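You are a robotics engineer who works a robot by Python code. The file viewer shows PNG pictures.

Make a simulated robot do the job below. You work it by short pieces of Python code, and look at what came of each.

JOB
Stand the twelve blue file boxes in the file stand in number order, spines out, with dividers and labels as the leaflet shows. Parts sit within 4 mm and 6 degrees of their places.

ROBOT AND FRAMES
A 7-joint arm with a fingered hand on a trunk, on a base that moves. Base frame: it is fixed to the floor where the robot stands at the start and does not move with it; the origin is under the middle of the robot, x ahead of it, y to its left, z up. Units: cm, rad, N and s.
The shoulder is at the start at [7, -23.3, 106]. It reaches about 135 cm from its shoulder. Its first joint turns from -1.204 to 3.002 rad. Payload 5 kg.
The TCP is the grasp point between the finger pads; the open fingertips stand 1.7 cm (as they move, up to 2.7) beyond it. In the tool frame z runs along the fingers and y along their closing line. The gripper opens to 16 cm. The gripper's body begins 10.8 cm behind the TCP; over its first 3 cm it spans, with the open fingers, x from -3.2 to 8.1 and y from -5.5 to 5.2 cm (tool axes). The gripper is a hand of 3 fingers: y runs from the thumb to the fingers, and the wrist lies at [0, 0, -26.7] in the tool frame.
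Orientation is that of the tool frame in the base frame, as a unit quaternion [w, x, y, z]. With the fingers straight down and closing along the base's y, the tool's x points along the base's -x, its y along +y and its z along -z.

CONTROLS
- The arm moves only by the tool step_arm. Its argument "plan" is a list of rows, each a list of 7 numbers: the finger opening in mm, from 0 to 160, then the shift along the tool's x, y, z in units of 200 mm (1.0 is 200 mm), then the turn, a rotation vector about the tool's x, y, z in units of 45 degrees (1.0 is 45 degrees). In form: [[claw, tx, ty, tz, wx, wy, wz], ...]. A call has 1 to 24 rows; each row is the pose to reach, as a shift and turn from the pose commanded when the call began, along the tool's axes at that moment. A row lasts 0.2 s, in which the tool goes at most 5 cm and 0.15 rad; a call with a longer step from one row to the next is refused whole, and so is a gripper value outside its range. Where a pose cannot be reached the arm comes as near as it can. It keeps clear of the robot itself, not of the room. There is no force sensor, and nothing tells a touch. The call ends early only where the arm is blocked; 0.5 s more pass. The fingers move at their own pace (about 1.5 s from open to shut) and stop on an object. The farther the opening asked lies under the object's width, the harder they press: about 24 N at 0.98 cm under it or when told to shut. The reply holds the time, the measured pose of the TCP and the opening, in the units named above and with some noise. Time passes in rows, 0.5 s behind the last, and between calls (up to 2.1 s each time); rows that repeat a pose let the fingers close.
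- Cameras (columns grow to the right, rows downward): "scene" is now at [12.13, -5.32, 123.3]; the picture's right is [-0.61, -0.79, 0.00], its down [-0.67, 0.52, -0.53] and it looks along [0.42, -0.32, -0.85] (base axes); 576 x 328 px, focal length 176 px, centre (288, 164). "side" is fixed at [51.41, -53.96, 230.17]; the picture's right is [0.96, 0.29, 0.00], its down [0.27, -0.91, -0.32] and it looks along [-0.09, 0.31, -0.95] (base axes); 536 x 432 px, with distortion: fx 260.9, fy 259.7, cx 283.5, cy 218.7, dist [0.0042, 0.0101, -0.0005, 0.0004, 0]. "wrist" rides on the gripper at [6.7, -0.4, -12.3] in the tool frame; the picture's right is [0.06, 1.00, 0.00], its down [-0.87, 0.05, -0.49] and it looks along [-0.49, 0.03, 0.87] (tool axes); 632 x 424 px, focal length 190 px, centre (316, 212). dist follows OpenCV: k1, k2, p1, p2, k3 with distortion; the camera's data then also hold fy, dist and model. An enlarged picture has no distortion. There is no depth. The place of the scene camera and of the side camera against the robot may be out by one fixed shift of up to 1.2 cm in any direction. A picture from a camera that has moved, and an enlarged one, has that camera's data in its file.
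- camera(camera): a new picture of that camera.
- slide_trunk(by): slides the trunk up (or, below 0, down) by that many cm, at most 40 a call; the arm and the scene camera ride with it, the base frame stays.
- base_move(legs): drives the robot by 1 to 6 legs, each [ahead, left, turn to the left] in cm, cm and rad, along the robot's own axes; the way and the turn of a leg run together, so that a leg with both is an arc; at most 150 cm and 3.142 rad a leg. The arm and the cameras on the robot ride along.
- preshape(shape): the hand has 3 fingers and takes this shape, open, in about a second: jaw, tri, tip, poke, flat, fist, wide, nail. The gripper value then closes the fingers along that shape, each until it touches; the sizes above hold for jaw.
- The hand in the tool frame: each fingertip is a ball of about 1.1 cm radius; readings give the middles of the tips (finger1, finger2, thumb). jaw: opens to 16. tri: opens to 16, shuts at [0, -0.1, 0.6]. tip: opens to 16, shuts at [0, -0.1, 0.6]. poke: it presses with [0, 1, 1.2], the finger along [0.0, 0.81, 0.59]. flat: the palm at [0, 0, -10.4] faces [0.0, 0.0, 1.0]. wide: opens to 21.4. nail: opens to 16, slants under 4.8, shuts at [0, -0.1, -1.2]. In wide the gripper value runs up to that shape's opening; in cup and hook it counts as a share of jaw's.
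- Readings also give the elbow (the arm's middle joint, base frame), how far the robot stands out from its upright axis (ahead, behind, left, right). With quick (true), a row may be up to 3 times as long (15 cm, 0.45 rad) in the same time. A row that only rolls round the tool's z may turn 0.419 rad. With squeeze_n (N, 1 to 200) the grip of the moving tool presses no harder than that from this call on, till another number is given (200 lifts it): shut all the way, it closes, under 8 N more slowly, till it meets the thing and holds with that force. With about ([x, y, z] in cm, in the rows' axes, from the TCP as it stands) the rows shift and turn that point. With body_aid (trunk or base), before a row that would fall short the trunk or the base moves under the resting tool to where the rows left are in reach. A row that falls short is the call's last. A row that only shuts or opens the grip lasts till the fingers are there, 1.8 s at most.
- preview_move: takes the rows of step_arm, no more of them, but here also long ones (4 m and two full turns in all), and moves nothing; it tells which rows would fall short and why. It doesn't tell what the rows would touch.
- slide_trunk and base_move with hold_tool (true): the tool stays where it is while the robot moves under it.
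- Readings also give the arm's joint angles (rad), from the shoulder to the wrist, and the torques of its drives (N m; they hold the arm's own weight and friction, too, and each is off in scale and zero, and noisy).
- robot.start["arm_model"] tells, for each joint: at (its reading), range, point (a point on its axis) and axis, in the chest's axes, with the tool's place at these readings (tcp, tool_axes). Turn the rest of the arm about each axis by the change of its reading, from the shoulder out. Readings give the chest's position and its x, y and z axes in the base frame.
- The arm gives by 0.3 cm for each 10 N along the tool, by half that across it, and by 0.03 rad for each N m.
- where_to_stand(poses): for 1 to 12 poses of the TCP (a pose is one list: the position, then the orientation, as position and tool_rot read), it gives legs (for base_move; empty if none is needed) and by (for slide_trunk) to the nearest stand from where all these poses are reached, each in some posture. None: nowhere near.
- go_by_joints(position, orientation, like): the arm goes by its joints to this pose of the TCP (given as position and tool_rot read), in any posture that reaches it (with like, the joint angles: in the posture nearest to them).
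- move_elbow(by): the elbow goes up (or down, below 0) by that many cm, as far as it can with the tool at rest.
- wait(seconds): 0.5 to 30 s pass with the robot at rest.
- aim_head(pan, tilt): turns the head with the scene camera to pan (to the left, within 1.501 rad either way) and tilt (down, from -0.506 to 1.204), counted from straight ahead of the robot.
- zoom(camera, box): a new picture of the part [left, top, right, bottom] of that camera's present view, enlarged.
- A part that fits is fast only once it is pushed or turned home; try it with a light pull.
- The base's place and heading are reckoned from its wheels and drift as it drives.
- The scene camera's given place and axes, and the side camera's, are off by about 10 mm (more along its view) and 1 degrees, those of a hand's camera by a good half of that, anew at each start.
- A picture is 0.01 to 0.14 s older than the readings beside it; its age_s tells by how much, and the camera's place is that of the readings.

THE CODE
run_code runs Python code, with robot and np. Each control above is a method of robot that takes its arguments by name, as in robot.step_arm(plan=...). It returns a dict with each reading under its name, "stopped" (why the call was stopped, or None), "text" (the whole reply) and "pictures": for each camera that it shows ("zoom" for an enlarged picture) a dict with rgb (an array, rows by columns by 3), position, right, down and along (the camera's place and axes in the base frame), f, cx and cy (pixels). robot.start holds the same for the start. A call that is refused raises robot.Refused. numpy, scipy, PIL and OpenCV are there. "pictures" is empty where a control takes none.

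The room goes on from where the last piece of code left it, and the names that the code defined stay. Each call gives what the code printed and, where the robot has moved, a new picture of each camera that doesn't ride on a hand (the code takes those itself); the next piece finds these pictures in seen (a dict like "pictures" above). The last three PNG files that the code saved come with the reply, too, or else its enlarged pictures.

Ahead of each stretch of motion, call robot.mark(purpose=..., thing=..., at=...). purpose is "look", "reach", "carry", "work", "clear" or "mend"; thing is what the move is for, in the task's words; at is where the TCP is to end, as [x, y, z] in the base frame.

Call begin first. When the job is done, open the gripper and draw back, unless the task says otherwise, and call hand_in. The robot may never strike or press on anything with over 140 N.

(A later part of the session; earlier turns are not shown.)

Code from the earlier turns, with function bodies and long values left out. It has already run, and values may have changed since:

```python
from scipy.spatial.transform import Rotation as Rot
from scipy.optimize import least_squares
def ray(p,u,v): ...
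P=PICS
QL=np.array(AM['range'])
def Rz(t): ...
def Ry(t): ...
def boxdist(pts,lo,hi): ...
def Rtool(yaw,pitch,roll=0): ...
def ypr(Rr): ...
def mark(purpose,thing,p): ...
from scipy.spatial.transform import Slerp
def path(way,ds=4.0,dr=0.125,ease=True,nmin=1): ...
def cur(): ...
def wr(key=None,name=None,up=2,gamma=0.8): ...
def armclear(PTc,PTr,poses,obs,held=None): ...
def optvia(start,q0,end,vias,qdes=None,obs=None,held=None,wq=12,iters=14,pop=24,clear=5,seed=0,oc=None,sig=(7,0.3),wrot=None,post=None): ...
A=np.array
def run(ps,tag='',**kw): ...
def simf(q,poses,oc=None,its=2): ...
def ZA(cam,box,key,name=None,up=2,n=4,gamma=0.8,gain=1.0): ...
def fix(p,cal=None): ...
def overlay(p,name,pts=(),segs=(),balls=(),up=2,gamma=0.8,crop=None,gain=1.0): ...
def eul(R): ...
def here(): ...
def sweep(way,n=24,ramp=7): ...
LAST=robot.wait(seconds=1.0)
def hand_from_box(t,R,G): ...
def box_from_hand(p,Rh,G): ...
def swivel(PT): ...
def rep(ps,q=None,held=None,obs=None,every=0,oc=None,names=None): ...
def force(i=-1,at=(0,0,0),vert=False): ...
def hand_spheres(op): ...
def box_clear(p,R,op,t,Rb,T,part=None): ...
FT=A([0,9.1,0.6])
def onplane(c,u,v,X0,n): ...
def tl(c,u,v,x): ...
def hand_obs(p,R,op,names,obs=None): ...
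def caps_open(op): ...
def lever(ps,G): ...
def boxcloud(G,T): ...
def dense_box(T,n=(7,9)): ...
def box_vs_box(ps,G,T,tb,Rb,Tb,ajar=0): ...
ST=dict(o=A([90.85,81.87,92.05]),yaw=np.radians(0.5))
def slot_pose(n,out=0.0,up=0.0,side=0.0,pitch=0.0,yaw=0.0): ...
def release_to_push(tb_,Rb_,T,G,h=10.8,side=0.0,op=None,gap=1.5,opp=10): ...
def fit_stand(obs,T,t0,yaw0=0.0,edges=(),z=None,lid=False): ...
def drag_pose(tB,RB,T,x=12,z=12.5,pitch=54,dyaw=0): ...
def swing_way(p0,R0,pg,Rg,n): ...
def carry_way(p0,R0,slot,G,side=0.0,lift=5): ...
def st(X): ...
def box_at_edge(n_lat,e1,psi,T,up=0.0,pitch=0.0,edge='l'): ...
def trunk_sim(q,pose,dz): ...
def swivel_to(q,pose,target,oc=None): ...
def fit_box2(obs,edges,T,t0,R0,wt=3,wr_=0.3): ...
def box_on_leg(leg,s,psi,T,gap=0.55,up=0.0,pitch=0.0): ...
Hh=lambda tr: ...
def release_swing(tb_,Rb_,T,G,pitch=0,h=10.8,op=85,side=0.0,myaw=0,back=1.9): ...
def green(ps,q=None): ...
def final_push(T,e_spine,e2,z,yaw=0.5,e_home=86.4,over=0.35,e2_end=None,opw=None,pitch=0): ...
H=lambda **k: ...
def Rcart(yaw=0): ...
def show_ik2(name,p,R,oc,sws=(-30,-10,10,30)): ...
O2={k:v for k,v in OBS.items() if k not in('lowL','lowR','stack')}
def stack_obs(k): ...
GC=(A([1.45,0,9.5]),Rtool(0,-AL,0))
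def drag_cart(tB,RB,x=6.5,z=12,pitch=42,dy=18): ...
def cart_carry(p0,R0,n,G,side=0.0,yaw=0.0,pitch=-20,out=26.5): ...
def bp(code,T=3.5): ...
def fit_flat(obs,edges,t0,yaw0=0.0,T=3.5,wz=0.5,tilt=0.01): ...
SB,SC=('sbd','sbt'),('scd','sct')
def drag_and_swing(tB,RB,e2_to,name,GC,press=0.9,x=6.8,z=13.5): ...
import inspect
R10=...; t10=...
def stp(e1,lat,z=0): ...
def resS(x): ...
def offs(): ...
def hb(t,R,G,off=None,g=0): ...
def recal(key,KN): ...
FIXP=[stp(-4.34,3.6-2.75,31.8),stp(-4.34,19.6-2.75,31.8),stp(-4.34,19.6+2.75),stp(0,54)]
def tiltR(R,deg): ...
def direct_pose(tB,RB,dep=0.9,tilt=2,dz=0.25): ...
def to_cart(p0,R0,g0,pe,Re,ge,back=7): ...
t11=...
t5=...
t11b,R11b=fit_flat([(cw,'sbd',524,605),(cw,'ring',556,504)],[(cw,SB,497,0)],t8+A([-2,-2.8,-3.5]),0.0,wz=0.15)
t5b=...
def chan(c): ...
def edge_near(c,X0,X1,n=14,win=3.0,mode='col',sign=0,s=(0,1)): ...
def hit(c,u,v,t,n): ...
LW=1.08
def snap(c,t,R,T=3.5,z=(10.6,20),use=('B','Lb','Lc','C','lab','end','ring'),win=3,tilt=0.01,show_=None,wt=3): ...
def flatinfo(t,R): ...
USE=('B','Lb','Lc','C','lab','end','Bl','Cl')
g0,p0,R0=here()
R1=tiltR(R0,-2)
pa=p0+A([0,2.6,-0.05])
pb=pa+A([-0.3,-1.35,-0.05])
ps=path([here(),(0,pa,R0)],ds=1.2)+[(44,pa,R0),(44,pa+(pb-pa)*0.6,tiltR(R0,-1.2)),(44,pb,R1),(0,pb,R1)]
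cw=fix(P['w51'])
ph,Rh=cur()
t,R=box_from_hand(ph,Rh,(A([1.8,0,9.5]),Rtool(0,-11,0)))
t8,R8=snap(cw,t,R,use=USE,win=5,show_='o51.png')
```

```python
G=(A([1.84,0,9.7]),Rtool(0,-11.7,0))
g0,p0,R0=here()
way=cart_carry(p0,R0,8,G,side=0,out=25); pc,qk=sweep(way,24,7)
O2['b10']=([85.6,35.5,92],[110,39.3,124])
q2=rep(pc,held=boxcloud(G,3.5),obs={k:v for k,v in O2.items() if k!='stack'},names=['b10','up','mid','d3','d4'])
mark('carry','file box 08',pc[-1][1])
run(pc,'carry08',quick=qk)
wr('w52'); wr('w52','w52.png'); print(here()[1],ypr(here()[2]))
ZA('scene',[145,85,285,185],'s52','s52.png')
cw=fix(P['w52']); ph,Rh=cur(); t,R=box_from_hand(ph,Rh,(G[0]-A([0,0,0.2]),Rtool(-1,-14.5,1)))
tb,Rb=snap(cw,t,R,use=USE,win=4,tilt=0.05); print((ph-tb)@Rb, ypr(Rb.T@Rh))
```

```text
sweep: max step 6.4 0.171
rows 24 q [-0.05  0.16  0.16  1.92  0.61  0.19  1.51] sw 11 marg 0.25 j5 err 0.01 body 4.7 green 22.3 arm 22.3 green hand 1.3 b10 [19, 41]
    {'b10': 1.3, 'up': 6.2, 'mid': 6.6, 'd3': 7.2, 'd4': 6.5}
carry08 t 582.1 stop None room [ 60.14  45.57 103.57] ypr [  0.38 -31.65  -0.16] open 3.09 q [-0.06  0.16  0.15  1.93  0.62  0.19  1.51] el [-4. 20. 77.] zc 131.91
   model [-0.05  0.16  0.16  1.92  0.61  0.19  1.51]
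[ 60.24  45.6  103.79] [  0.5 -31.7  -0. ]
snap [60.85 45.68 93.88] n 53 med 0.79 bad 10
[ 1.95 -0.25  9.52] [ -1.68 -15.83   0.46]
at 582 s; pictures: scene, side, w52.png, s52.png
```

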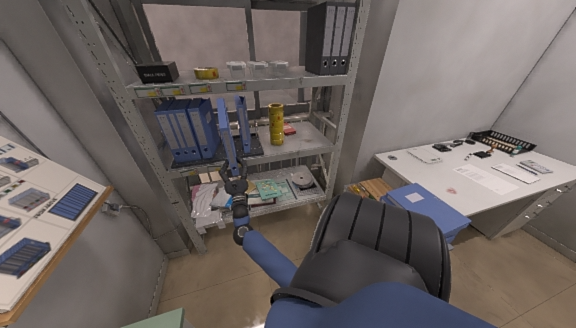

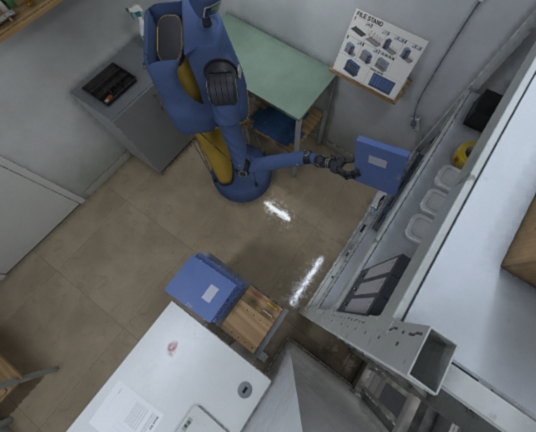

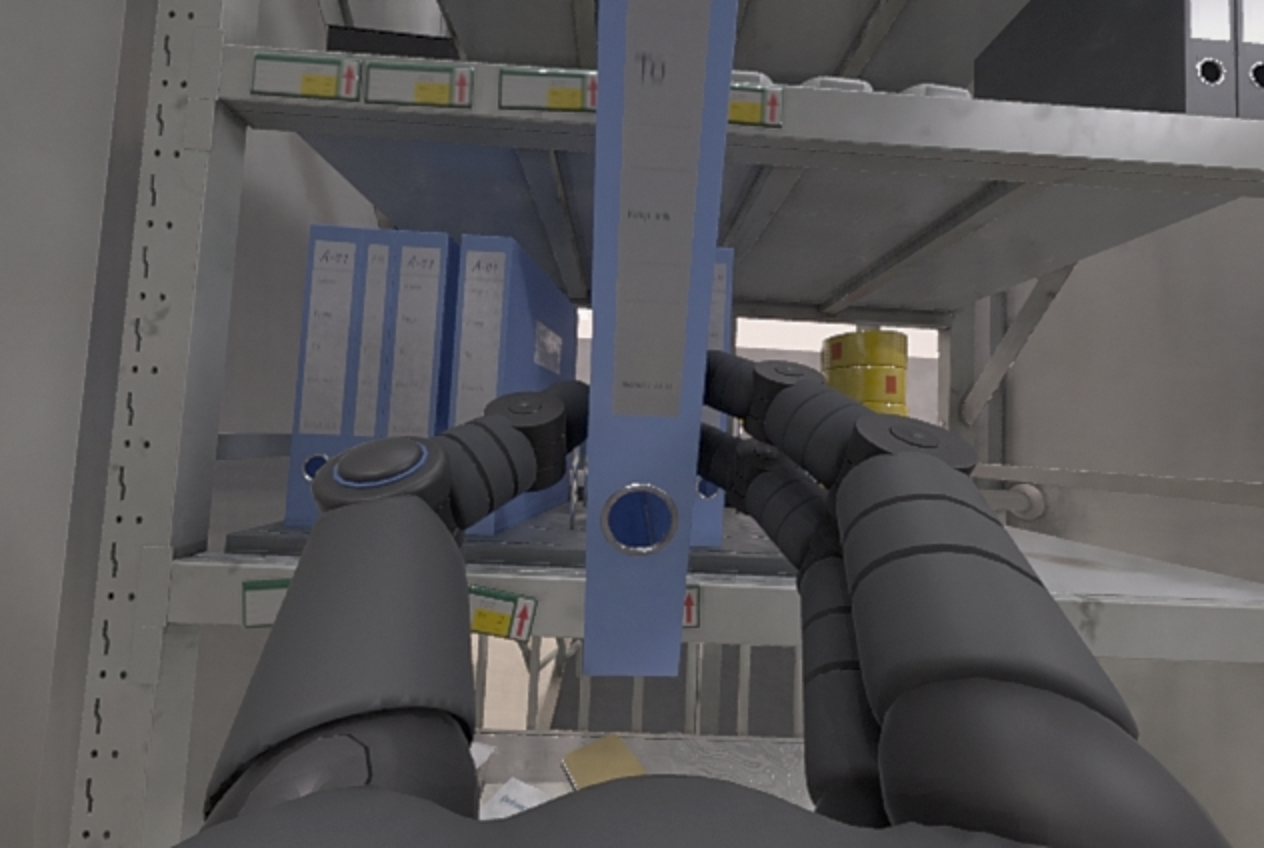

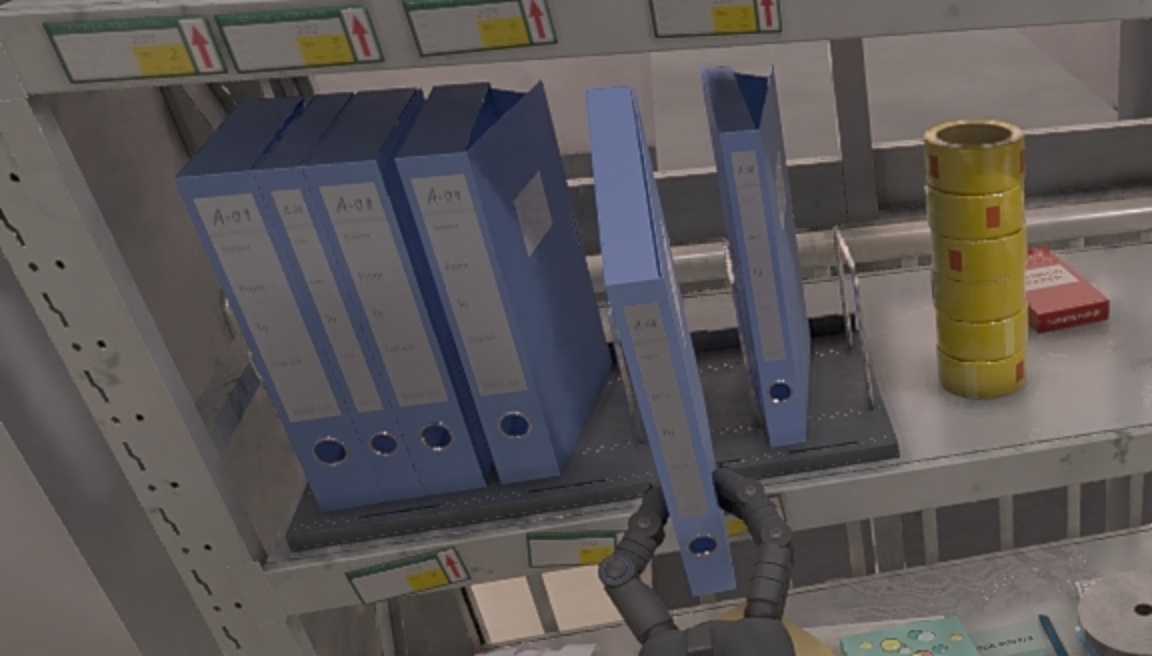

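```python
cs=recal('s52',[(X,u,v) for X,(u,v) in zip(FIXP,[(178,180),(396,157),(560,475),(873,409)])])
tb,Rb=fit_box2([(cw,'scd',678,676),(cw,'sbd',583,675),(cs,'sbd',695,596),(cs,'scd',736,590),(cs,'sbt',606,285),(cs,'sct',659,279),(cs,'obt',587,89),(cs,'oct',630,86)],[(cw,SC,739,0),(cw,SB,598,0),(cw,SB,590,300),(cw,SC,712,300)],3.5,tb,Rb,wt=0.3,wr_=0.1)
print((ph-tb)@Rb, ypr(Rb.T@Rh))
ZA('scene',[214,128,234,141],'zz','zz.png',up=1)
G=(A([1.95,-0.05,9.3]),Rtool(-1.3,-17.0,1.0))
off=offs(); print(off[0],eul(off[1]))
W=[here()]+[hb(*slot_pose(8,**k),G,off) for k in (dict(out=19,up=1.3,pitch=-8,side=0),dict(out=10,up=0.7,pitch=-3.5,side=0),dict(out=3,up=0.25,pitch=-1,side=0),dict(out=1.0,up=-0.05,pitch=0,side=0.0))]
ps=path(W,ds=3.0,dr=0.08)
rep(ps,held=boxcloud(G,3.5),obs=O2,names=['d3','d4','up','mid','tray','b10'])
T10=(stp(-5.45,44.45),Rz(ST['yaw']))
print([box_clear(ps[-1][1],ps[-1][2],op,*T10,3.5) for op in (3.1,4.5,5.5)],[hand_obs(ps[-1][1],ps[-1][2],op,['mid','tray','d3','d4'],O2) for op in (3.1,5)])
```

```text
recal 2.5
fit [60.39 45.67 94.22] st [-30.78 -35.93   2.17] [  1.68 -14.72  -1.03] res 3.7
[ 2.13 -0.25  9.1 ] [ -1.47 -16.91   0.56]
[0.1  0.03 0.22] [ 0.2  -0.05  0.14]
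rows 11 q [ 0.33  0.32  0.24  1.44  0.47 -0.04  1.66] sw 11 marg 0.57 j2 err 0.00 body 7.2 green 22.7 arm 12.8 mid hand 0.2 tray [10, 8]
    {'d3': 2.0, 'd4': 2.0, 'up': 3.1, 'mid': 2.0, 'tray': 0.2, 'b10': 2.0}
[0.75, 0.31, -0.05] [{'mid': 4.2, 'tray': 4.6, 'd3': 2.3, 'd4': 2.1}, {'mid': 4.2, 'tray': 4.6, 'd3': 1.6, 'd4': 1.4}]
at 582 s; pictures: zz.png
```

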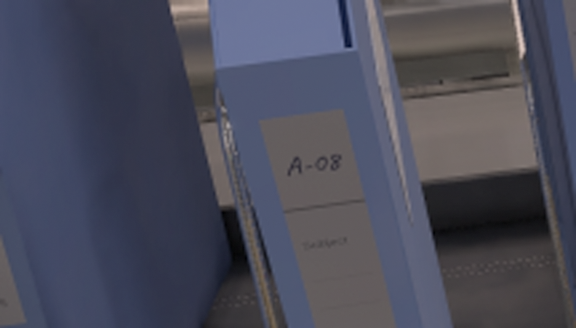

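```python
G=(A([2.05,-0.22,9.15]),Rtool(-1.1,-17.5,0.7))
W=[here()]+[hb(*slot_pose(8,**k),G,off) for k in (dict(out=19,up=1.3,pitch=-8,side=0),dict(out=10,up=0.7,pitch=-3.5,side=0),dict(out=3.3,up=0.25,pitch=-1,side=0),dict(out=1.4,up=0.0,pitch=0,side=0.0))]
ps=path(W,ds=3.0,dr=0.08)
print([box_clear(ps[-1][1],ps[-1][2],op,*T10,3.5) for op in (3.1,4.5,5.5)])
mark('carry','file box 08',ps[-1][1])
run(ps,'in08')
wr('w53'); wr('w53','w53.png'); print(force(-1),here()[1])
ZA('scene',[145,85,285,185],'s53','s53.png')
cw=fix(P['w53']); ph,Rh=cur(); t,R=box_from_hand(ph,Rh,G)
tb,Rb=snap(cw,t,R,use=USE,win=4,tilt=0.03); print((ph-tb)@Rb, ypr(Rb.T@Rh),st(tb),eul(Rb))
```

```text
[0.65, 0.16, -0.17]
in08 t 584.8 stop None room [ 87.58  45.62 101.49] ypr [ -0.48 -17.35   0.77] open 3.09 q [ 0.31  0.32  0.24  1.47  0.47 -0.04  1.65] el [15. 27. 83.] zc 131.89
   model [ 0.32  0.32  0.24  1.45  0.47 -0.03  1.66]
(array([-4.8, -1.3, -2.8]), array([2.6, 0.8, 0.8]), array([ 4.3,  1.8, -0.7,  0.9, -0.4,  0.3,  0. ])) [ 87.57  45.65 101.42]
snap [85.54 45.66 92.1 ] n 42 med 0.47 bad 8
[1.73 0.04 9.46] [ -0.98 -19.24   0.12] [ -5.62 -36.16   0.05] [0.72 1.88 0.65]
at 585 s; pictures: scene, side, w53.png, s53.png
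```

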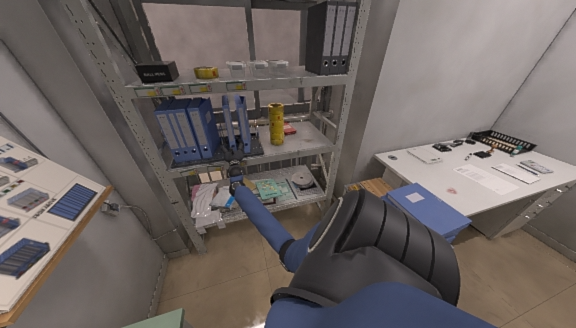

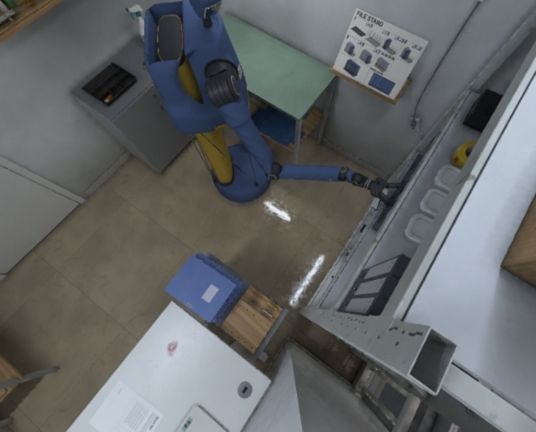

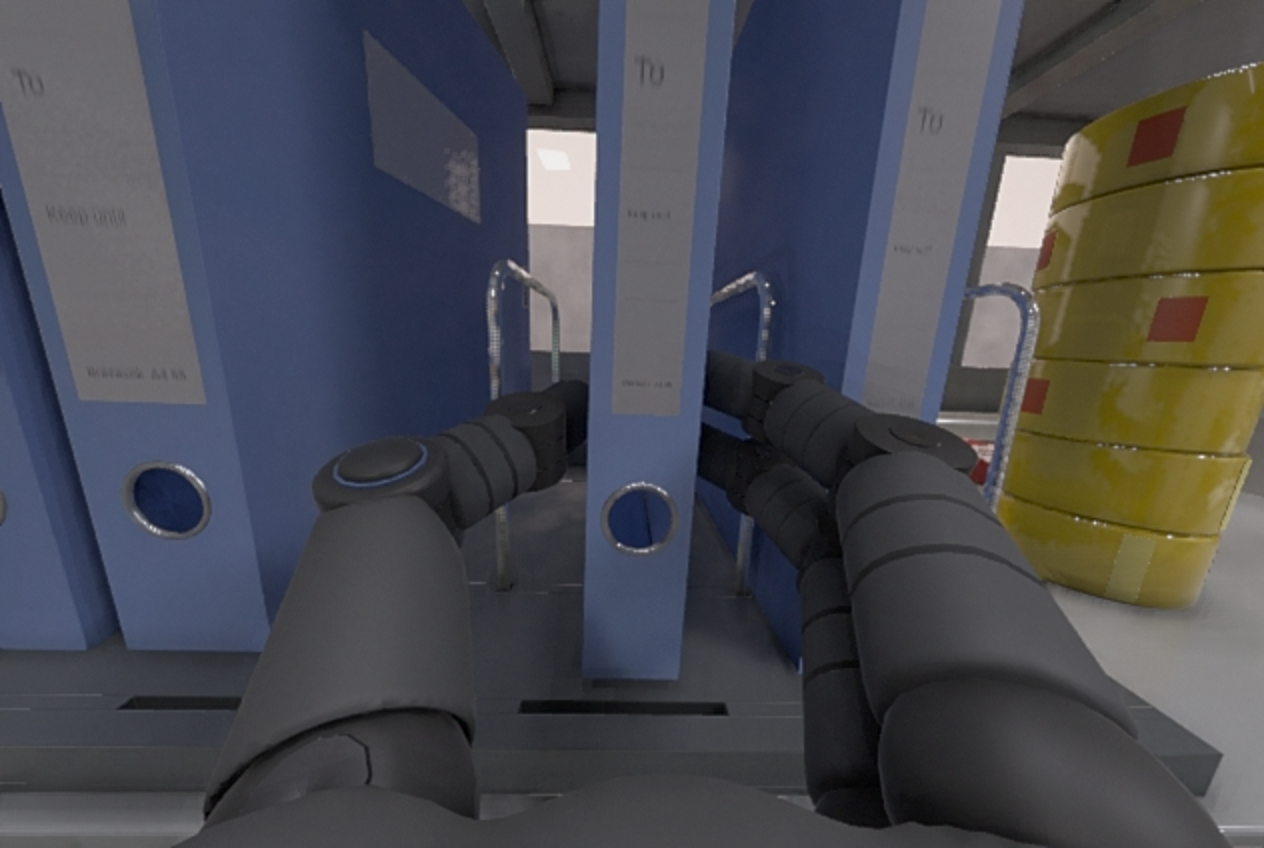

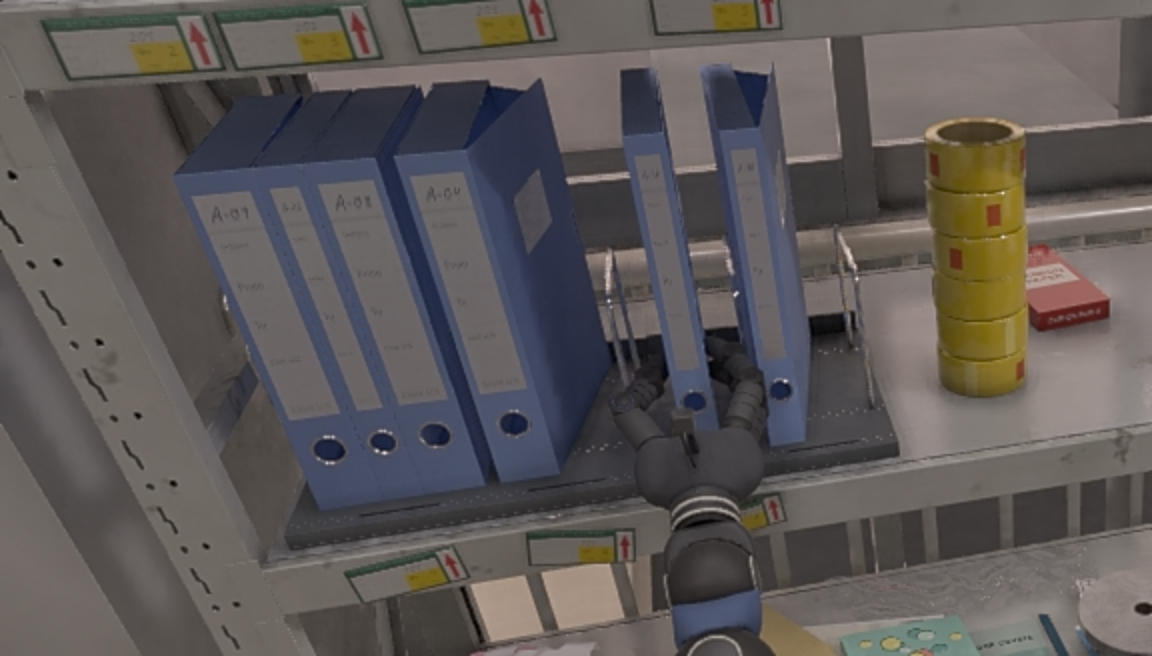

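```python
c51=fix(P['w51'])
t11,R11=fit_flat([(c51,'sbd',530,584),(c51,'ring',559,485)],[(c51,SB,515,0),(c51,SB,526,400)],A([7.7,-42.3,75.3]),1.5,wz=0.1)
print(flatinfo(*snap(c51,A([7.6,-42.3,75.3]),Rcart(2),use=('B','Lb','end'),wt=0.4)))
OFFC=A([0.56,-0.29,-0.15])
def plan_drag(tB,RB,e2_to,k,p1,R1,g1,x=6.8,z=15,q=None,back=7,vias=None,every=0,pitch=42,dy=18):
    tc=tB+OFFC; pd,Rd,n_,X=drag_cart(tc,RB,x=x,z=z,pitch=pitch,dy=dy); d=e2_to-tB[1]; press=0.9
    pe=pd-n_*press+A([0,d+0.15,0]); tP=tc+A([0,d,0]); pg,Rg=hand_from_box(tP,RB,GC)
    hov=pd+n_*2.2
    vias=vias or [(90,A([66,0.6*p1[1]-8,0.75*p1[2]+0.25*hov[2]+3]),Rtool(-20,2,-28)),(150,A([46,-19,hov[2]+11]),Rtool(-48,26,-66))]
    W=[(g1,p1,R1),(g1,p1-A([back,0,0]),R1)]+vias+[(160,hov,Rd)]
    pc,qk=sweep(W,24,6)
    pre=(80,pg-Rg[:,2]*3.4+A([0,0,0.2]),Slerp([0,1],Rot.from_matrix([Rd,Rg]))(0.92).as_matrix())
    pa=path([(160,hov,Rd),(160,pd-n_*press,Rd)],ds=1.6,ease=(True,False))+path([(160,pd-n_*press,Rd),(160,pe,Rd)],ds=1.7)
    pb=path([(160,pe,Rd),(160,pe+n_*2.4,Rd),pre],ds=2.4,dr=0.125)
    ob=dict(O2); ob['stack']=([7,-67,56],[42,-39.2,tB[2]+1.75]); 
    q1=rep(pc,q=q,obs=ob,every=every,names=['stack','cart','mid','rack'])
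    ob['stack']=([7,-67,56],[42,-39.2,tB[2]-1.75])
    q2=rep(pa,q=q1,obs=ob,names=['stack','cart']); q3=rep(pb,q=q2,obs=ob,names=['stack','cart'])
    print('swing vs box',[box_clear(p,R,g/10,tP,RB,3.5) for g,p,R in pb])
    return pc,qk,pa,pb,tP-OFFC,q3
g0,p0,R0=here(); p1=p0+A([0.1,0.0,-0.35]); R1=Ry(np.radians(-0.6))@R0; p1b=p1+A([0,0.15,0])
pset=[(0,p1,R1),(43,p1b,R1)]
tB=A([7.6,-42.3,75.3]); RB=Rcart(1.0)
pc,qk,pa,pb,tP,q3=plan_drag(tB,RB,-35.2,2,p1b,R1,43,every=3)
T8=(stp(-5.6,36.19),Rz(ST['yaw']))
print([box_clear(p,R,g/10,*T8,3.5) for g,p,R in pc[:7]],[box_clear(p,R,g/10,*T10,3.5) for g,p,R in pc[:7]])
```

```text
flat [  6.88 -43.78  75.17] yaw 1.0 tilt [-0.1 -0.1] res 2.5
snap [  7.6  -42.57  75.45] n 16 med 0.19 bad 1
(array([ 17.1 , -42.73,  75.24]), array([-1. ,  1.2, -0.1]))
sweep: max step 6.9 0.15
rows 24 q [-0.63  0.04  1.38  1.88 -0.04 -1.15  0.92] sw 46 marg 0.38 j4 err 0.02 body 5.4 green 28.1 arm 12.9 mid hand -2.0 stack [20, 0]
    {'stack': -2.0, 'cart': 13.4, 'mid': 3.2, 'rack': 17.7}
    [ 87.  46. 101.] [ -0. -18.   1.] [ 0.32  0.31  0.24  1.44  0.48 -0.01  1.66] [16. 27. 82.] 10
    [ 79.  46. 101.] [ -1. -17.  -1.] [ 0.2   0.26  0.22  1.65  0.54 -0.1   1.56] [ 9. 25. 80.] 11
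    [71. 31. 99.] [-12.  -4. -17.] [ 0.01  0.26  0.3   1.94  0.73 -0.43  1.17] [ 2. 18. 78.] 14
    [63. 13. 96.] [-23.   7. -33.] [-0.17  0.27  0.47  2.09  0.86 -0.68  0.87] [-4. 10. 78.] 21
    [55. -4. 90.] [-34.  18. -48.] [-0.39  0.29  0.67  2.13  0.86 -0.92  0.74] [-11.   1.  81.] 32
    [ 45. -20.  84.] [-49.  27. -67.] [-0.58  0.27  0.84  2.06  0.8  -1.07  0.68] [-19.  -5.  86.] 44
    [ 32. -35.  78.] [-61.  37. -79.] [-0.64  0.1   1.19  1.98  0.21 -1.15  0.91] [-29.  -2.  86.] 45
    [ 22. -42.  74.] [-70.  42. -89.] [-0.63  0.04  1.36  1.9  -0.03 -1.15  0.92] [-31.   0.  86.] 45
rows 9 q [-0.71  0.01  1.14  1.96  0.25 -1.17  0.88] sw 53 marg 0.41 j2 err 0.00 body 4.7 green 48.6 arm 15.7 stack hand -2.0 stack [0, 1]
    {'stack': -2.0, 'cart': 10.3}
rows 8 q [-0.75  0.1   0.63  1.83  1.46 -0.53  0.37] sw 68 marg 0.01 j5 err 0.09 body 4.7 green 49.2 arm 22.0 stack hand -0.1 stack [0, 0]
    {'stack': -0.1, 'cart': 11.6}
swing vs box [0.2, 1.9, 2.63, 3.03, 3.13, 2.95, 2.64, 2.48]
[0.25, 0.24, 0.61, 4.45, 7.74, 10.52, 14.68] [0.39, 0.73, 2.46, 5.15, 8.45, 10.65, 12.49]
at 585 s; pictures: none, as the robot has not moved
```

```python
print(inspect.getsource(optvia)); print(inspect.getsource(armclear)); print(QL.T)
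```

```text
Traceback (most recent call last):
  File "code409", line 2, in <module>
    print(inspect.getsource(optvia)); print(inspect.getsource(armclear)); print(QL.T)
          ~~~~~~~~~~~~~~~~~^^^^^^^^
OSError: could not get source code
at 585 s; pictures: none, as the robot has not moved
```

```python
print(QL.T)
def hclear(ps,boxes):
    out=[]
    for g,p,R in ps:
        X,rr=hand_spheres(g/10); X=p+X@R.T; out.append(min(float((boxdist(X,*b)-rr).min()) for b in boxes))
    return A(out)
def quickrep(q,ps):
    Qs,Es,PTc,PTr=simf(q,ps); marg=np.minimum(Qs-QL[:,0],QL[:,1]-Qs); body,ca,ch=armclear(PTc,PTr,ps,{n:O2[n] for n in ('green','cart','mid','postR')})
    return Qs[-1],dict(sw=int(swivel(PTr[-1])),marg=round(float(marg.min()),2),j=int(marg.min(0).argmin())+1,body=round(float(body),1),err=round(float(Es.max()),2),arm=round(float(ca[0]),1))
def drag_rows(tB,RB,e2_to,x=6.8,z=15,pitch=42,dy=18,press=0.9,gc=None,opg=80):
    gc=gc or GC
    tc=tB+OFFC; pd,Rd,n_,X=drag_cart(tc,RB,x=x,z=z,pitch=pitch,dy=dy); d=e2_to-tB[1]
    pe=pd-n_*press+A([0,d+0.15,0]); tP=tc+A([0,d,0]); pg,Rg=hand_from_box(tP,RB,gc); hov=pd+n_*2.2
    pre=(opg,pg-Rg[:,2]*3.4+A([0,0,0.2]),Slerp([0,1],Rot.from_matrix([Rd,Rg]))(0.92).as_matrix())
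    pa=path([(160,hov,Rd),(160,pd-n_*press,Rd)],ds=1.6,ease=(True,False))+path([(160,pd-n_*press,Rd),(160,pe,Rd)],ds=1.7)
    pb=path([(160,pe,Rd),(160,pe+n_*2.4,Rd),pre],ds=2.4,dr=0.125)
    return hov,Rd,pa,pb,tP-OFFC
import io,contextlib
def quiet(f,*a,**k):
    with contextlib.redirect_stdout(io.StringIO()): return f(*a,**k)
q0=A(LAST['joint angles'])
for z_,dy in ((15,18),(13.5,18),(13.5,25)):
  hov,Rd,pa,pb,tP=drag_rows(tB,RB,-35.2,z=z_,dy=dy)
  for nm,vias in (('a',[(80,A([68,18,102]),Rtool(-18,8,-25)),(150,A([46,-21,hov[2]+12]),Rtool(-50,28,-68))]),
                ('b',[(80,A([68,18,100]),Rtool(-10,12,-40)),(150,A([46,-21,hov[2]+10]),Rtool(-40,34,-80))]),
                ('c',[(80,A([68,18,100]),Rtool(-28,8,-15)),(150,A([46,-21,hov[2]+10]),Rtool(-62,28,-55))]),
                ('d',[(80,A([62,22,98]),Rtool(-18,8,-25)),(150,A([38,-16,hov[2]+10]),Rtool(-50,28,-68))]),
                ('e',[(80,A([68,18,100]),Rtool(-18,20,-25)),(150,A([46,-21,hov[2]+10]),Rtool(-50,42,-68))]),
                ('f',[(80,A([68,18,100]),Rtool(-18,-10,-25)),(150,A([46,-21,hov[2]+10]),Rtool(-50,10,-68))])):
    W=[(43,p1b,R1),(43,p1b-A([7,0,0]),R1)]+vias+[(160,hov,Rd)]; pc,qk=quiet(sweep,W,24,6)
    qa,r1=quickrep(q0,pc); qb,r2=quickrep(qa,pa+pb); print(z_,dy,nm,r1,r2)
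```

```text
[[-1.15 -0.4  -2.57  0.03 -1.47 -2.01 -3.  ]
 [ 2.97  2.57  2.57  2.51  1.47  2.01  3.  ]]
15 18 a {'sw': 40, 'marg': 0.35, 'j': 4, 'body': 5.2, 'err': 0.03, 'arm': 12.9} {'sw': 68, 'marg': 0.01, 'j': 5, 'body': 4.2, 'err': 0.07, 'arm': 28.6}
15 18 b {'sw': 60, 'marg': 0.33, 'j': 1, 'body': 6.6, 'err': 0.02, 'arm': 12.9} {'sw': 66, 'marg': 0.03, 'j': 1, 'body': 6.0, 'err': 0.27, 'arm': 28.6}
15 18 c {'sw': 29, 'marg': 0.23, 'j': 5, 'body': 4.9, 'err': 0.03, 'arm': 12.9} {'sw': 47, 'marg': 0.31, 'j': 5, 'body': 1.6, 'err': 0.04, 'arm': 28.6}
15 18 d {'sw': 47, 'marg': 0.23, 'j': 4, 'body': 5.0, 'err': 0.04, 'arm': 12.9} {'sw': 68, 'marg': 0.01, 'j': 5, 'body': 4.9, 'err': 0.13, 'arm': 28.6}
15 18 e {'sw': 20, 'marg': 0.37, 'j': 4, 'body': 5.0, 'err': 0.04, 'arm': 12.9} {'sw': 29, 'marg': 0.2, 'j': 2, 'body': -4.5, 'err': 0.02, 'arm': 28.6}
15 18 f {'sw': 51, 'marg': 0.38, 'j': 1, 'body': 5.8, 'err': 0.03, 'arm': 12.9} {'sw': 66, 'marg': 0.04, 'j': 1, 'body': 5.3, 'err': 0.27, 'arm': 28.6}
13.5 18 a {'sw': 41, 'marg': 0.35, 'j': 4, 'body': 4.7, 'err': 0.03, 'arm': 12.9} {'sw': 65, 'marg': 0.05, 'j': 5, 'body': 3.6, 'err': 0.07, 'arm': 28.6}
13.5 18 b {'sw': 61, 'marg': 0.31, 'j': 1, 'body': 6.1, 'err': 0.02, 'arm': 12.9} {'sw': 66, 'marg': 0.02, 'j': 1, 'body': 5.8, 'err': 0.27, 'arm': 28.6}
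13.5 18 c {'sw': 30, 'marg': 0.24, 'j': 5, 'body': 4.5, 'err': 0.03, 'arm': 12.9} {'sw': 44, 'marg': 0.3, 'j': 2, 'body': 0.8, 'err': 0.04, 'arm': 28.6}
13.5 18 d {'sw': 48, 'marg': 0.23, 'j': 4, 'body': 4.7, 'err': 0.05, 'arm': 12.9} {'sw': 68, 'marg': 0.01, 'j': 5, 'body': 4.3, 'err': 0.1, 'arm': 28.6}
13.5 18 e {'sw': 19, 'marg': 0.38, 'j': 4, 'body': 4.6, 'err': 0.04, 'arm': 12.9} {'sw': 26, 'marg': 0.19, 'j': 2, 'body': -5.3, 'err': 0.02, 'arm': 28.6}
13.5 18 f {'sw': 53, 'marg': 0.37, 'j': 1, 'body': 5.4, 'err': 0.03, 'arm': 12.9} {'sw': 66, 'marg': 0.04, 'j': 5, 'body': 4.8, 'err': 0.27, 'arm': 28.6}
13.5 25 a {'sw': 44, 'marg': 0.35, 'j': 4, 'body': 4.2, 'err': 0.04, 'arm': 12.9} {'sw': 50, 'marg': 0.28, 'j': 5, 'body': 1.9, 'err': 0.07, 'arm': 28.2}
13.5 25 b {'sw': 64, 'marg': 0.28, 'j': 1, 'body': 5.5, 'err': 0.02, 'arm': 12.9} {'sw': 69, 'marg': 0.01, 'j': 5, 'body': 4.4, 'err': 0.08, 'arm': 28.2}
13.5 25 c {'sw': 32, 'marg': 0.24, 'j': 5, 'body': 4.0, 'err': 0.04, 'arm': 12.9} {'sw': 36, 'marg': 0.23, 'j': 2, 'body': -2.9, 'err': 0.06, 'arm': 28.2}
13.5 25 d {'sw': 58, 'marg': 0.23, 'j': 4, 'body': 4.6, 'err': 0.05, 'arm': 12.9} {'sw': 65, 'marg': 0.06, 'j': 5, 'body': 3.7, 'err': 0.08, 'arm': 28.2}
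13.5 25 e {'sw': 8, 'marg': 0.38, 'j': 4, 'body': 4.9, 'err': 0.06, 'arm': 12.9} {'sw': 6, 'marg': 0.14, 'j': 2, 'body': -7.0, 'err': 0.03, 'arm': 25.4}
13.5 25 f {'sw': 64, 'marg': 0.27, 'j': 1, 'body': 5.6, 'err': 0.04, 'arm': 12.9} {'sw': 69, 'marg': 0.01, 'j': 5, 'body': 4.4, 'err': 0.08, 'arm': 28.2}
at 585 s; pictures: none, as the robot has not moved
```

```python
def transit(p1,R1,g1,hov,Rd,pa,pb,q0=None,back=7,target=52,lams=(-1.0,-0.6,-0.3,0,0.3,0.6,1.0,1.5)):
    q0=A(LAST['joint angles']) if q0 is None else q0; best=None
    for lam in lams:
        v1=(80,A([68,0.55*p1[1]-7,0.75*p1[2]+0.25*hov[2]+5]),Rtool(-28+10*lam,8,-15-10*lam)); v2=(150,A([46,-21,hov[2]+11]),Rtool(-62+12*lam,28,-55-13*lam))
        W=[(g1,p1,R1),(g1,p1-A([back,0,0]),R1),v1,v2,(160,hov+A([5,3,2.5]),Slerp([0,1],Rot.from_matrix([v2[2],Rd]))(0.8).as_matrix()),(160,hov,Rd)]
        pc,qk=quiet(sweep,W,24,6); qa,r1=quickrep(q0,pc); qb,r2=quickrep(qa,pa+pb)
        cost=abs(r2['sw']-target)+200*max(0,0.12-min(r1['marg'],r2['marg']))+5*max(0,2-min(r1['body'],r2['body']))
        if best is None or cost<best[0]: best=(cost,lam,pc,qk,r1,r2,qb)
    print(best[1],best[3],best[4],best[5],best[6].round(2)); return best[2],best[3],best[6]
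hov,Rd,pa,pb,tP=drag_rows(tB,RB,-35.2,z=15,dy=18)
pc,qk,qb=transit(p1b,R1,43,hov,Rd,pa,pb)
def stackboxes(tB,top=True):
    B=[([7,-67,56],[42,-39.0,tB[2]-1.75]),O2['cart'],O2['rack']]
    return B+([([7,-67,56],[42,tB[1]+0.3,tB[2]+1.75])] if top else [])
print(hclear(pc,stackboxes(tB))[-9:].round(1),hclear(pa,stackboxes(tB,False)).round(1),hclear(pb,stackboxes(tB,False)).round(1))
print([box_clear(p,R,g/10,tP+OFFC,RB,3.5) for g,p,R in pb])
print([box_clear(p,R,g/10,*T8,3.5) for g,p,R in pc[:7]],[box_clear(p,R,g/10,*T10,3.5) for g,p,R in pc[:7]])
rep(pc,obs={k:v for k,v in O2.items() if k!='stack'}); print(len(pa),len(pb),[int(g) for g,p,R in pc])
```

```text
0.3 True {'sw': 32, 'marg': 0.28, 'j': 5, 'body': 4.9, 'err': 0.03, 'arm': 12.9} {'sw': 52, 'marg': 0.24, 'j': 5, 'body': 3.2, 'err': 0.05, 'arm': 28.6} [-0.62 -0.05  0.84  1.85  1.23 -0.41  0.3 ]
[18.4 13.6  9.6  6.9  4.4  2.1  0.9  0.5  0.4] [0.4 0.4 0.4 1.1 2.4 2.4 2.4 2.4 2.4] [3.6 5.3 6.  5.2 4.6 4.3 4.2 4.2]
[0.2, 1.9, 2.63, 3.03, 3.13, 2.95, 2.64, 2.48]
[0.25, 0.24, 0.61, 4.47, 7.27, 9.89, 14.3] [0.39, 0.73, 2.46, 5.15, 8.14, 9.5, 11.09]
rows 24 q [-0.45  0.01  1.5   1.88  0.08 -1.15  0.59] sw 32 marg 0.28 j5 err 0.03 body 4.9 green 27.4 arm 12.9 mid hand 2.0 b10 [0, 0]
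9 8 [43, 43, 43, 45, 53, 60, 67, 73, 81, 91, 101, 111, 120, 130, 140, 150, 152, 155, 157, 159, 160, 160, 160, 160]
at 585 s; pictures: none, as the robot has not moved
```

```python
mark('carry','file box 08',p1)
if run(pset,'set08'):
    mark('reach','file box 11',hov)
    run(pc,'to11',quick=qk)
    wr('w54'); wr('w54','w54.png'); print(here()[1],offs()[0])
    ZA('scene',[145,85,285,185],'s54','s54.png')
```

```text
set08 t 585.6 stop None room [ 87.49  45.76 101.19] ypr [ -0.2  -18.3    0.46] open 3.63 q [ 0.31  0.32  0.24  1.46  0.47 -0.02  1.65] el [15. 27. 83.] zc 131.9
   model [ 0.32  0.31  0.24  1.44  0.47 -0.01  1.66]
to11 t 591.6 stop None room [ 20.73 -42.77  74.03] ypr [-70.78  41.73 -89.54] open 15.96 q [-0.43  0.    1.52  1.9   0.1  -1.15  0.55] el [-26.   8.  81.] zc 131.95
   model [-0.45  0.01  1.5   1.88  0.09 -1.15  0.59]
[ 21.15 -42.95  73.79] [ 0.42 -0.18 -0.24]
at 592 s; pictures: scene, side, w54.png, s54.png
```

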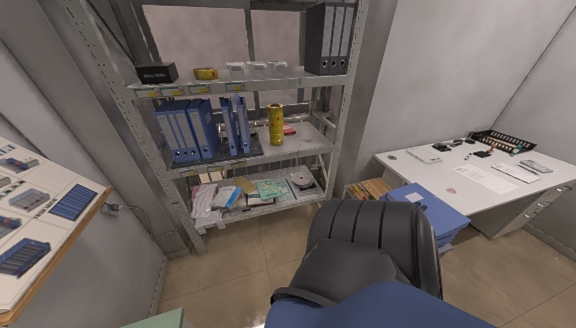

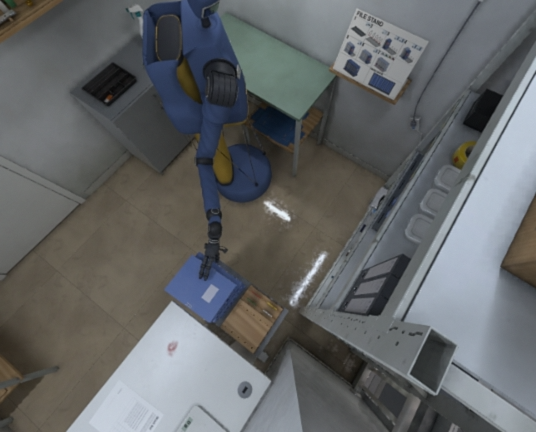

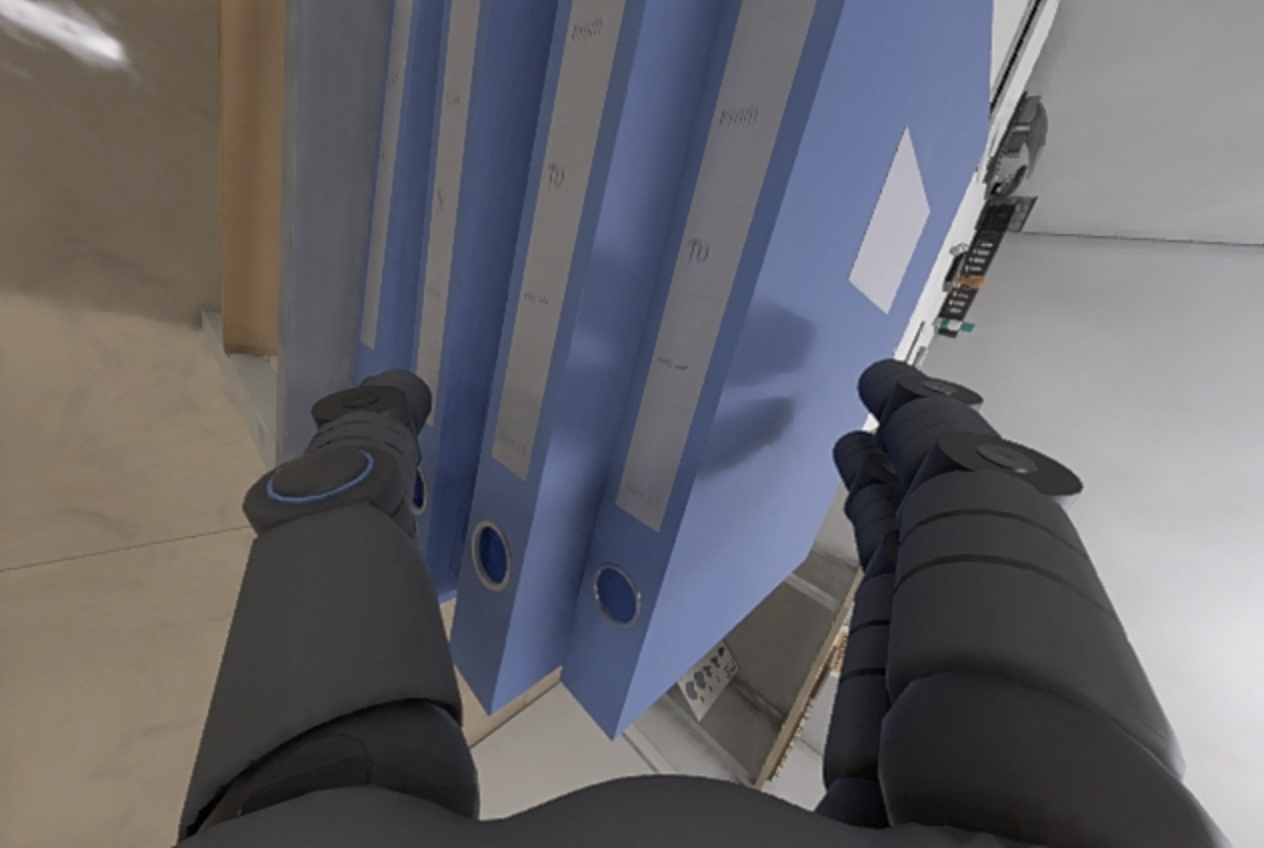

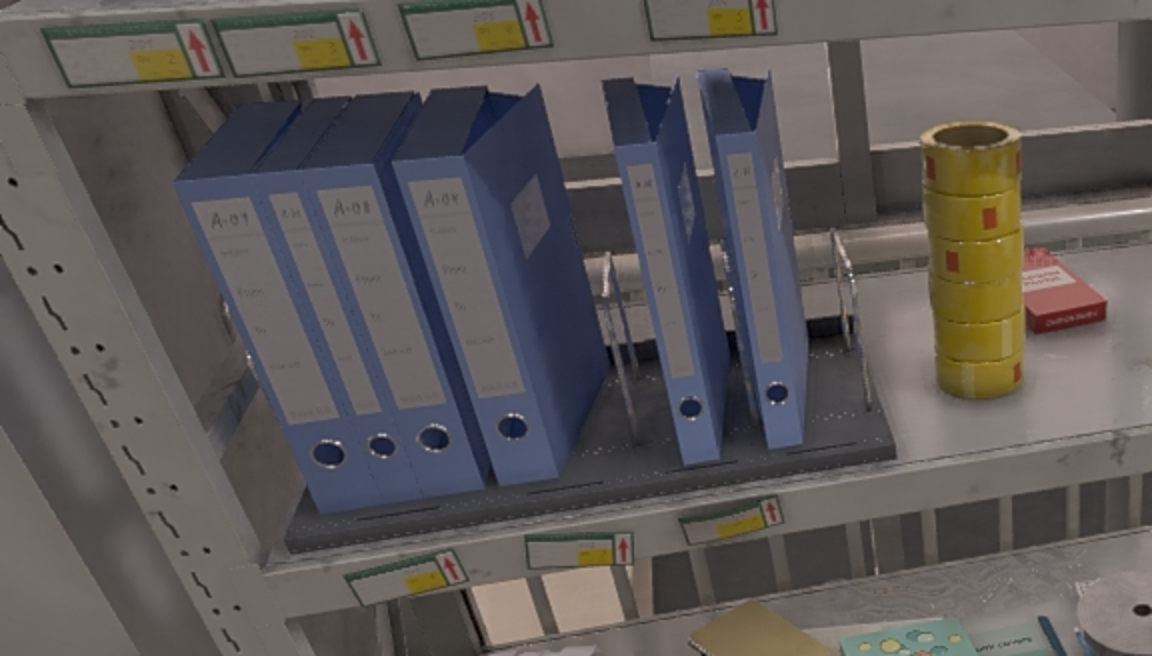

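```python
cw=fix(P['w54'])
t11,R11=fit_flat([(cw,'scd',613,740),(cw,'sbd',562,680),(cw,'ring',617,594),(cw,'lab',637,517),(cw,'ocd',808,555)],[(cw,SC,845,0)],A([7.6,-42.3,75.3]),1.0,wz=0.3)
print(flatinfo(*snap(cw,t11,R11,use=('Lb','Lc','lab','end'),z=(10.6,22))))
t5,R5=fit_flat([(cw,'scd',490,714),(cw,'sbd',450,652),(cw,'ring',491,555),(cw,'lab',509,468)],[(cw,SC,648,0),(cw,SB,561,0)],A([8.1,-39.5,71.7]),1.0,wz=0.3)
print(flatinfo(*snap(cw,t5,R5,use=('Lb','Lc','lab','end'),z=(10.6,22))))
cs=recal('s54',[(X,u,v) for X,(u,v) in zip(FIXP,[(175,182),(393,160),(557,476),(869,411)])])
print(st(fit_stand([(cs,'sbd',683,465),(cs,'scd',720,460),(cs,'sbt',614,146),(cs,'sct',654,142),(cs,'obt',603,80)],3.5,T8[0],0.5)[0]))
print(st(fit_stand([(cs,'sbd',768,447),(cs,'scd',803,444),(cs,'sbt',715,134),(cs,'sct',755,131),(cs,'obt',698,71)],3.5,T10[0],0.5)[0]))
```

```text
flat [  7.31 -43.34  75.11] yaw 4.2 tilt [-2.7 -0.6] res 3.7
snap [  7.09 -43.44  74.91] n 24 med 0.15 bad 0
(array([ 16.56, -42.8 ,  74.99]), array([ 3.8, -0.5,  0.9]))
flat [  7.85 -39.68  71.28] yaw 1.1 tilt [ 0.  -0.5] res 1.6
snap [  7.89 -39.62  71.25] n 24 med 0.15 bad 0
(array([ 17.39, -39.39,  71.38]), array([ 1.4, -0.8,  0.8]))
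recal 2.0
stand fit [85.7  45.92  3.58  0.  ] res [-0.9 -0.4 -2.4 -1.6  0.   1.8  2.6  1.7  0.1 -0.1  0.9  0. ]
[ -5.46 -35.91   0.  ]
stand fit [86.7  37.41  1.49  0.  ] res [-1.   0.1 -1.9 -2.2  0.9  2.1  1.5  1.5  0.1 -0.1  0.3  0. ]
[ -4.54 -44.42   0.  ]
at 592 s; pictures: none, as the robot has not moved
```

```python
OFFC=offs()[0]
tB=A([7.2,-43.4,75.2]); RB=Rcart(3.5)
def drag_now(tB,RB,e2_to,z=15,x=6.8,press=0.9,**k):
    e=(tB+RB@A([0,0,9.5]))[1]-tB[1]
    hov,Rd,pa,pb,tP=drag_rows(tB,RB,e2_to-e,z=z,x=x,press=press,**k)
    n0=len(path([(160,hov,Rd),(160,hov-A([0,0,2.2+press]),Rd)],ds=1.6,ease=(True,False)))
    pa=path([here(),pa[n0-1]],ds=1.6,ease=(True,False))+pa[n0:]
    print(quickrep(A(LAST['joint angles']),pa+pb)[1],len(pa),len(pb))
    print(hclear(pa,stackboxes(tB,False)).round(1),hclear(pb,stackboxes(tB,False)).round(1),[box_clear(p,R,g/10,tP+OFFC,RB,3.5) for g,p,R in pb])
    return pa,pb,tP
pa,pb,tP=drag_now(tB,RB,-35.2,z=14.5)
print([p.round(1) for g,p,R in pa])
```

```text
{'sw': 41, 'marg': 0.24, 'j': 2, 'body': -2.8, 'err': 0.04, 'arm': 28.2} 9 8
[ 0.3  0.  -0.2  0.7  2.3  2.3  2.3  2.3  2.3] [3.5 5.2 5.9 5.2 4.6 4.2 4.1 4.1] [0.2, 1.9, 2.63, 3.03, 3.13, 2.95, 2.64, 2.48]
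[array([ 20.9, -43. ,  73.1]), array([ 20.5, -43.2,  71.8]), array([ 20.1, -43.4,  70.5]), array([ 20.1, -42.6,  70.5]), array([ 20.1, -40.9,  70.5]), array([ 20.1, -39.3,  70.5]), array([ 20.1, -37.6,  70.5]), array([ 20.1, -36.3,  70.5]), array([ 20.1, -35.6,  70.5])]
at 592 s; pictures: none, as the robot has not moved
```

```python
GC2=(A([1.6,0,9.5]),Rtool(0,-9.5,0))
pa,pb,tP=drag_now(tB,RB,-35.2,z=15,x=6.4,dy=15,gc=GC2)
```

```text
{'sw': 50, 'marg': 0.25, 'j': 5, 'body': 2.7, 'err': 0.04, 'arm': 28.5} 9 8
[0.4 0.4 0.5 1.3 2.3 2.3 2.3 2.3 2.3] [3.5 5.2 5.9 5.7 4.9 4.4 4.1 4. ] [0.2, 1.9, 2.63, 3.03, 3.13, 2.95, 2.64, 2.46]
at 592 s; pictures: none, as the robot has not moved
```

```python
mark('work','file box 11',pa[-1][1])
if run(pa,'drag11'):
    print(force(-1,at=FT,vert=True))
    mark('reach','file box 11',pb[-1][1])
    run(pb,'swing11')
    wr('w55'); wr('w55','w55.png'); print(here()[1],offs()[0],tP)
```

```text
drag11 t 594.4 stop None room [ 20.63 -35.01  71.17] ypr [-71.79  40.61 -89.66] open 15.96 q [-0.62 -0.03  1.17  1.97  0.44 -1.15  0.62] el [-33.   4.  85.] zc 131.98
   model [-0.51 -0.05  1.26  1.96  0.43 -1.14  0.48]
(array([11.]), array([0.8]), array([ 7.3, -6.1, -5.2, -5.5, -1.9, -2.2,  0.2]))
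swing11 t 596.5 stop None room [ 16.02 -33.42  75.53] ypr [-76.71   3.15 -90.29] open 9.04 q [-0.65 -0.04  0.81  1.86  1.27 -0.42  0.31] el [-34.   4.  86.] zc 131.87
   model [-0.7   0.03  0.71  1.83  1.36 -0.48  0.35]
[ 16.43 -33.67  75.16] [ 0.41 -0.24 -0.37] [  7.2  -35.78  75.2 ]
at 597 s; pictures: scene, side, w55.png
```

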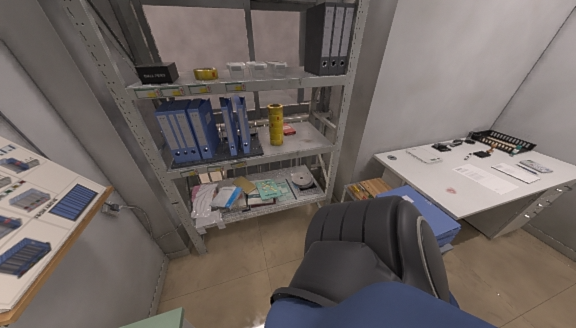

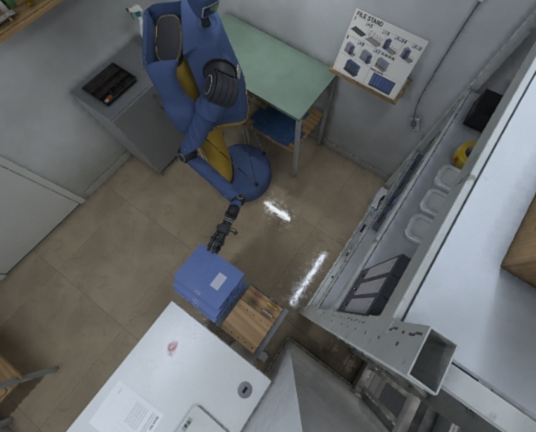

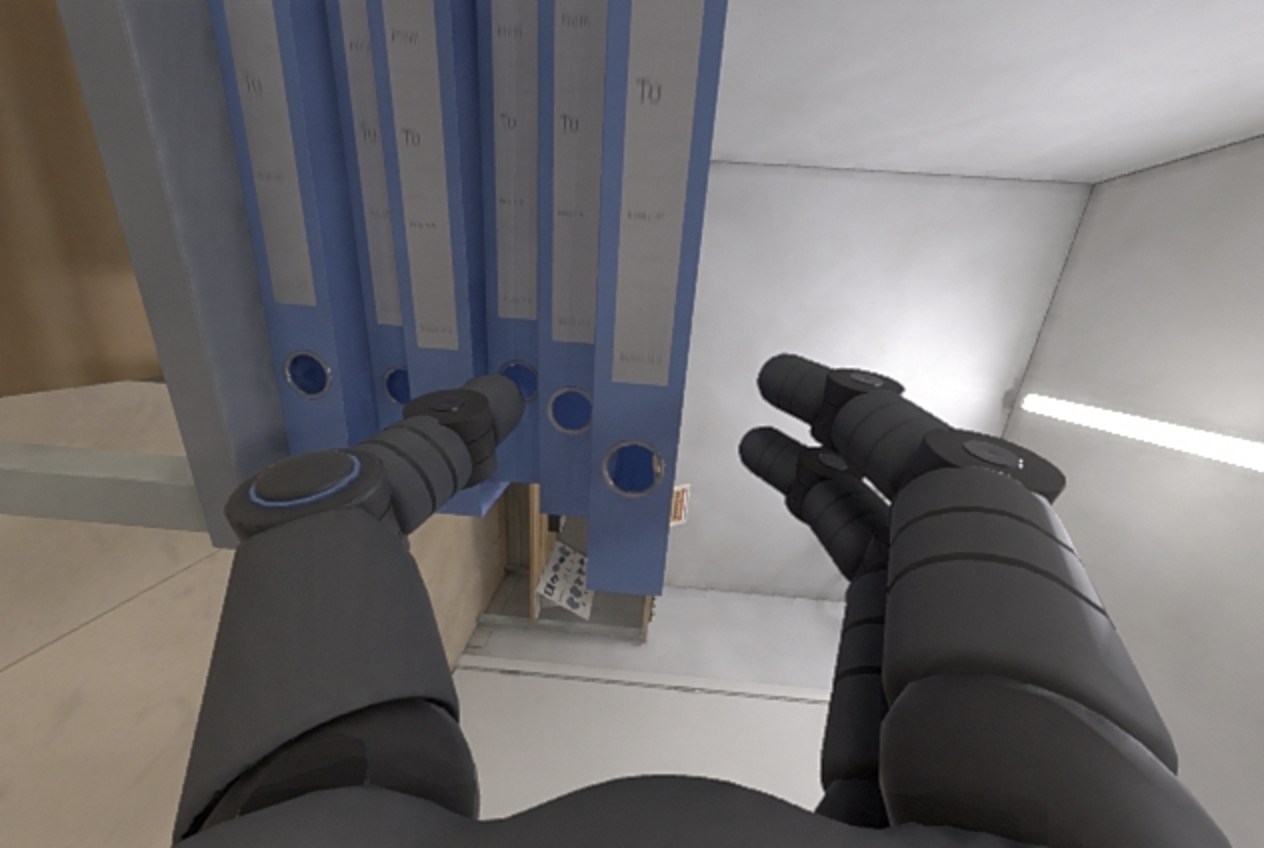

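```python
cw=fix(P['w55'])
t,R=fit_flat([(cw,'scd',663,596),(cw,'sbd',587,591),(cw,'ring',634,467),(cw,'lab',640,383)],[(cw,SC,727,0),(cw,SB,609,0)],tP,3.0)
t,R=snap(cw,t,R,use=USE); print(flatinfo(t,R))
t5,R5=snap(cw,A([8.0,-39.6,71.75]),Rcart(1.4),use=('B','Lb','Lc','lab','end'),win=4); print(flatinfo(t5,R5))
def pinch_plan(t,R,dep=1.4,z=9.5,pitch=-10,op=58):
    yaw=eul(R@Rcart(0).T)[0]; RB=Rcart(yaw); tB=t+R@A([0,0,z])-RB@A([0,0,z]); Gp=(A([dep,0,z]),Rtool(0,pitch,0)); pg,Rg=hand_from_box(tB,RB,Gp); o=offs()[0]
    ps=path([here(),(op,pg+o,Rg)],ds=1.5)+[(0,pg+o,Rg)]
    print(quickrep(A(LAST['joint angles']),ps)[1],pg.round(2),ypr(Rg).round(1)); return ps,Gp,pg,Rg
ps,G,pg,Rg=pinch_plan(t,R)
print('thumb vs next',box_clear(pg,Rg,5.8,t5,R5,3.5),box_clear(pg,Rg,3.2,t5,R5,3.5))
```

```text
flat [  7.08 -34.97  75.3 ] yaw 1.7 tilt [0.1 0.4] res 1.6
snap [  7.06 -34.92  75.24] n 56 med 0.39 bad 2
(array([ 16.55, -34.51,  75.19]), array([2.5, 0.3, 0.3]))
snap [  8.05 -39.74  71.58] n 32 med 0.21 bad 2
(array([ 17.54, -39.41,  71.58]), array([ 2. , -0. ,  0.1]))
{'sw': 52, 'marg': 0.21, 'j': 5, 'body': 3.7, 'err': 0.0, 'arm': 26.2} [ 16.61 -35.91  75.19] [-77.5   0.  -90. ]
thumb vs next 1.89 1.9
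at 597 s; pictures: none, as the robot has not moved
```

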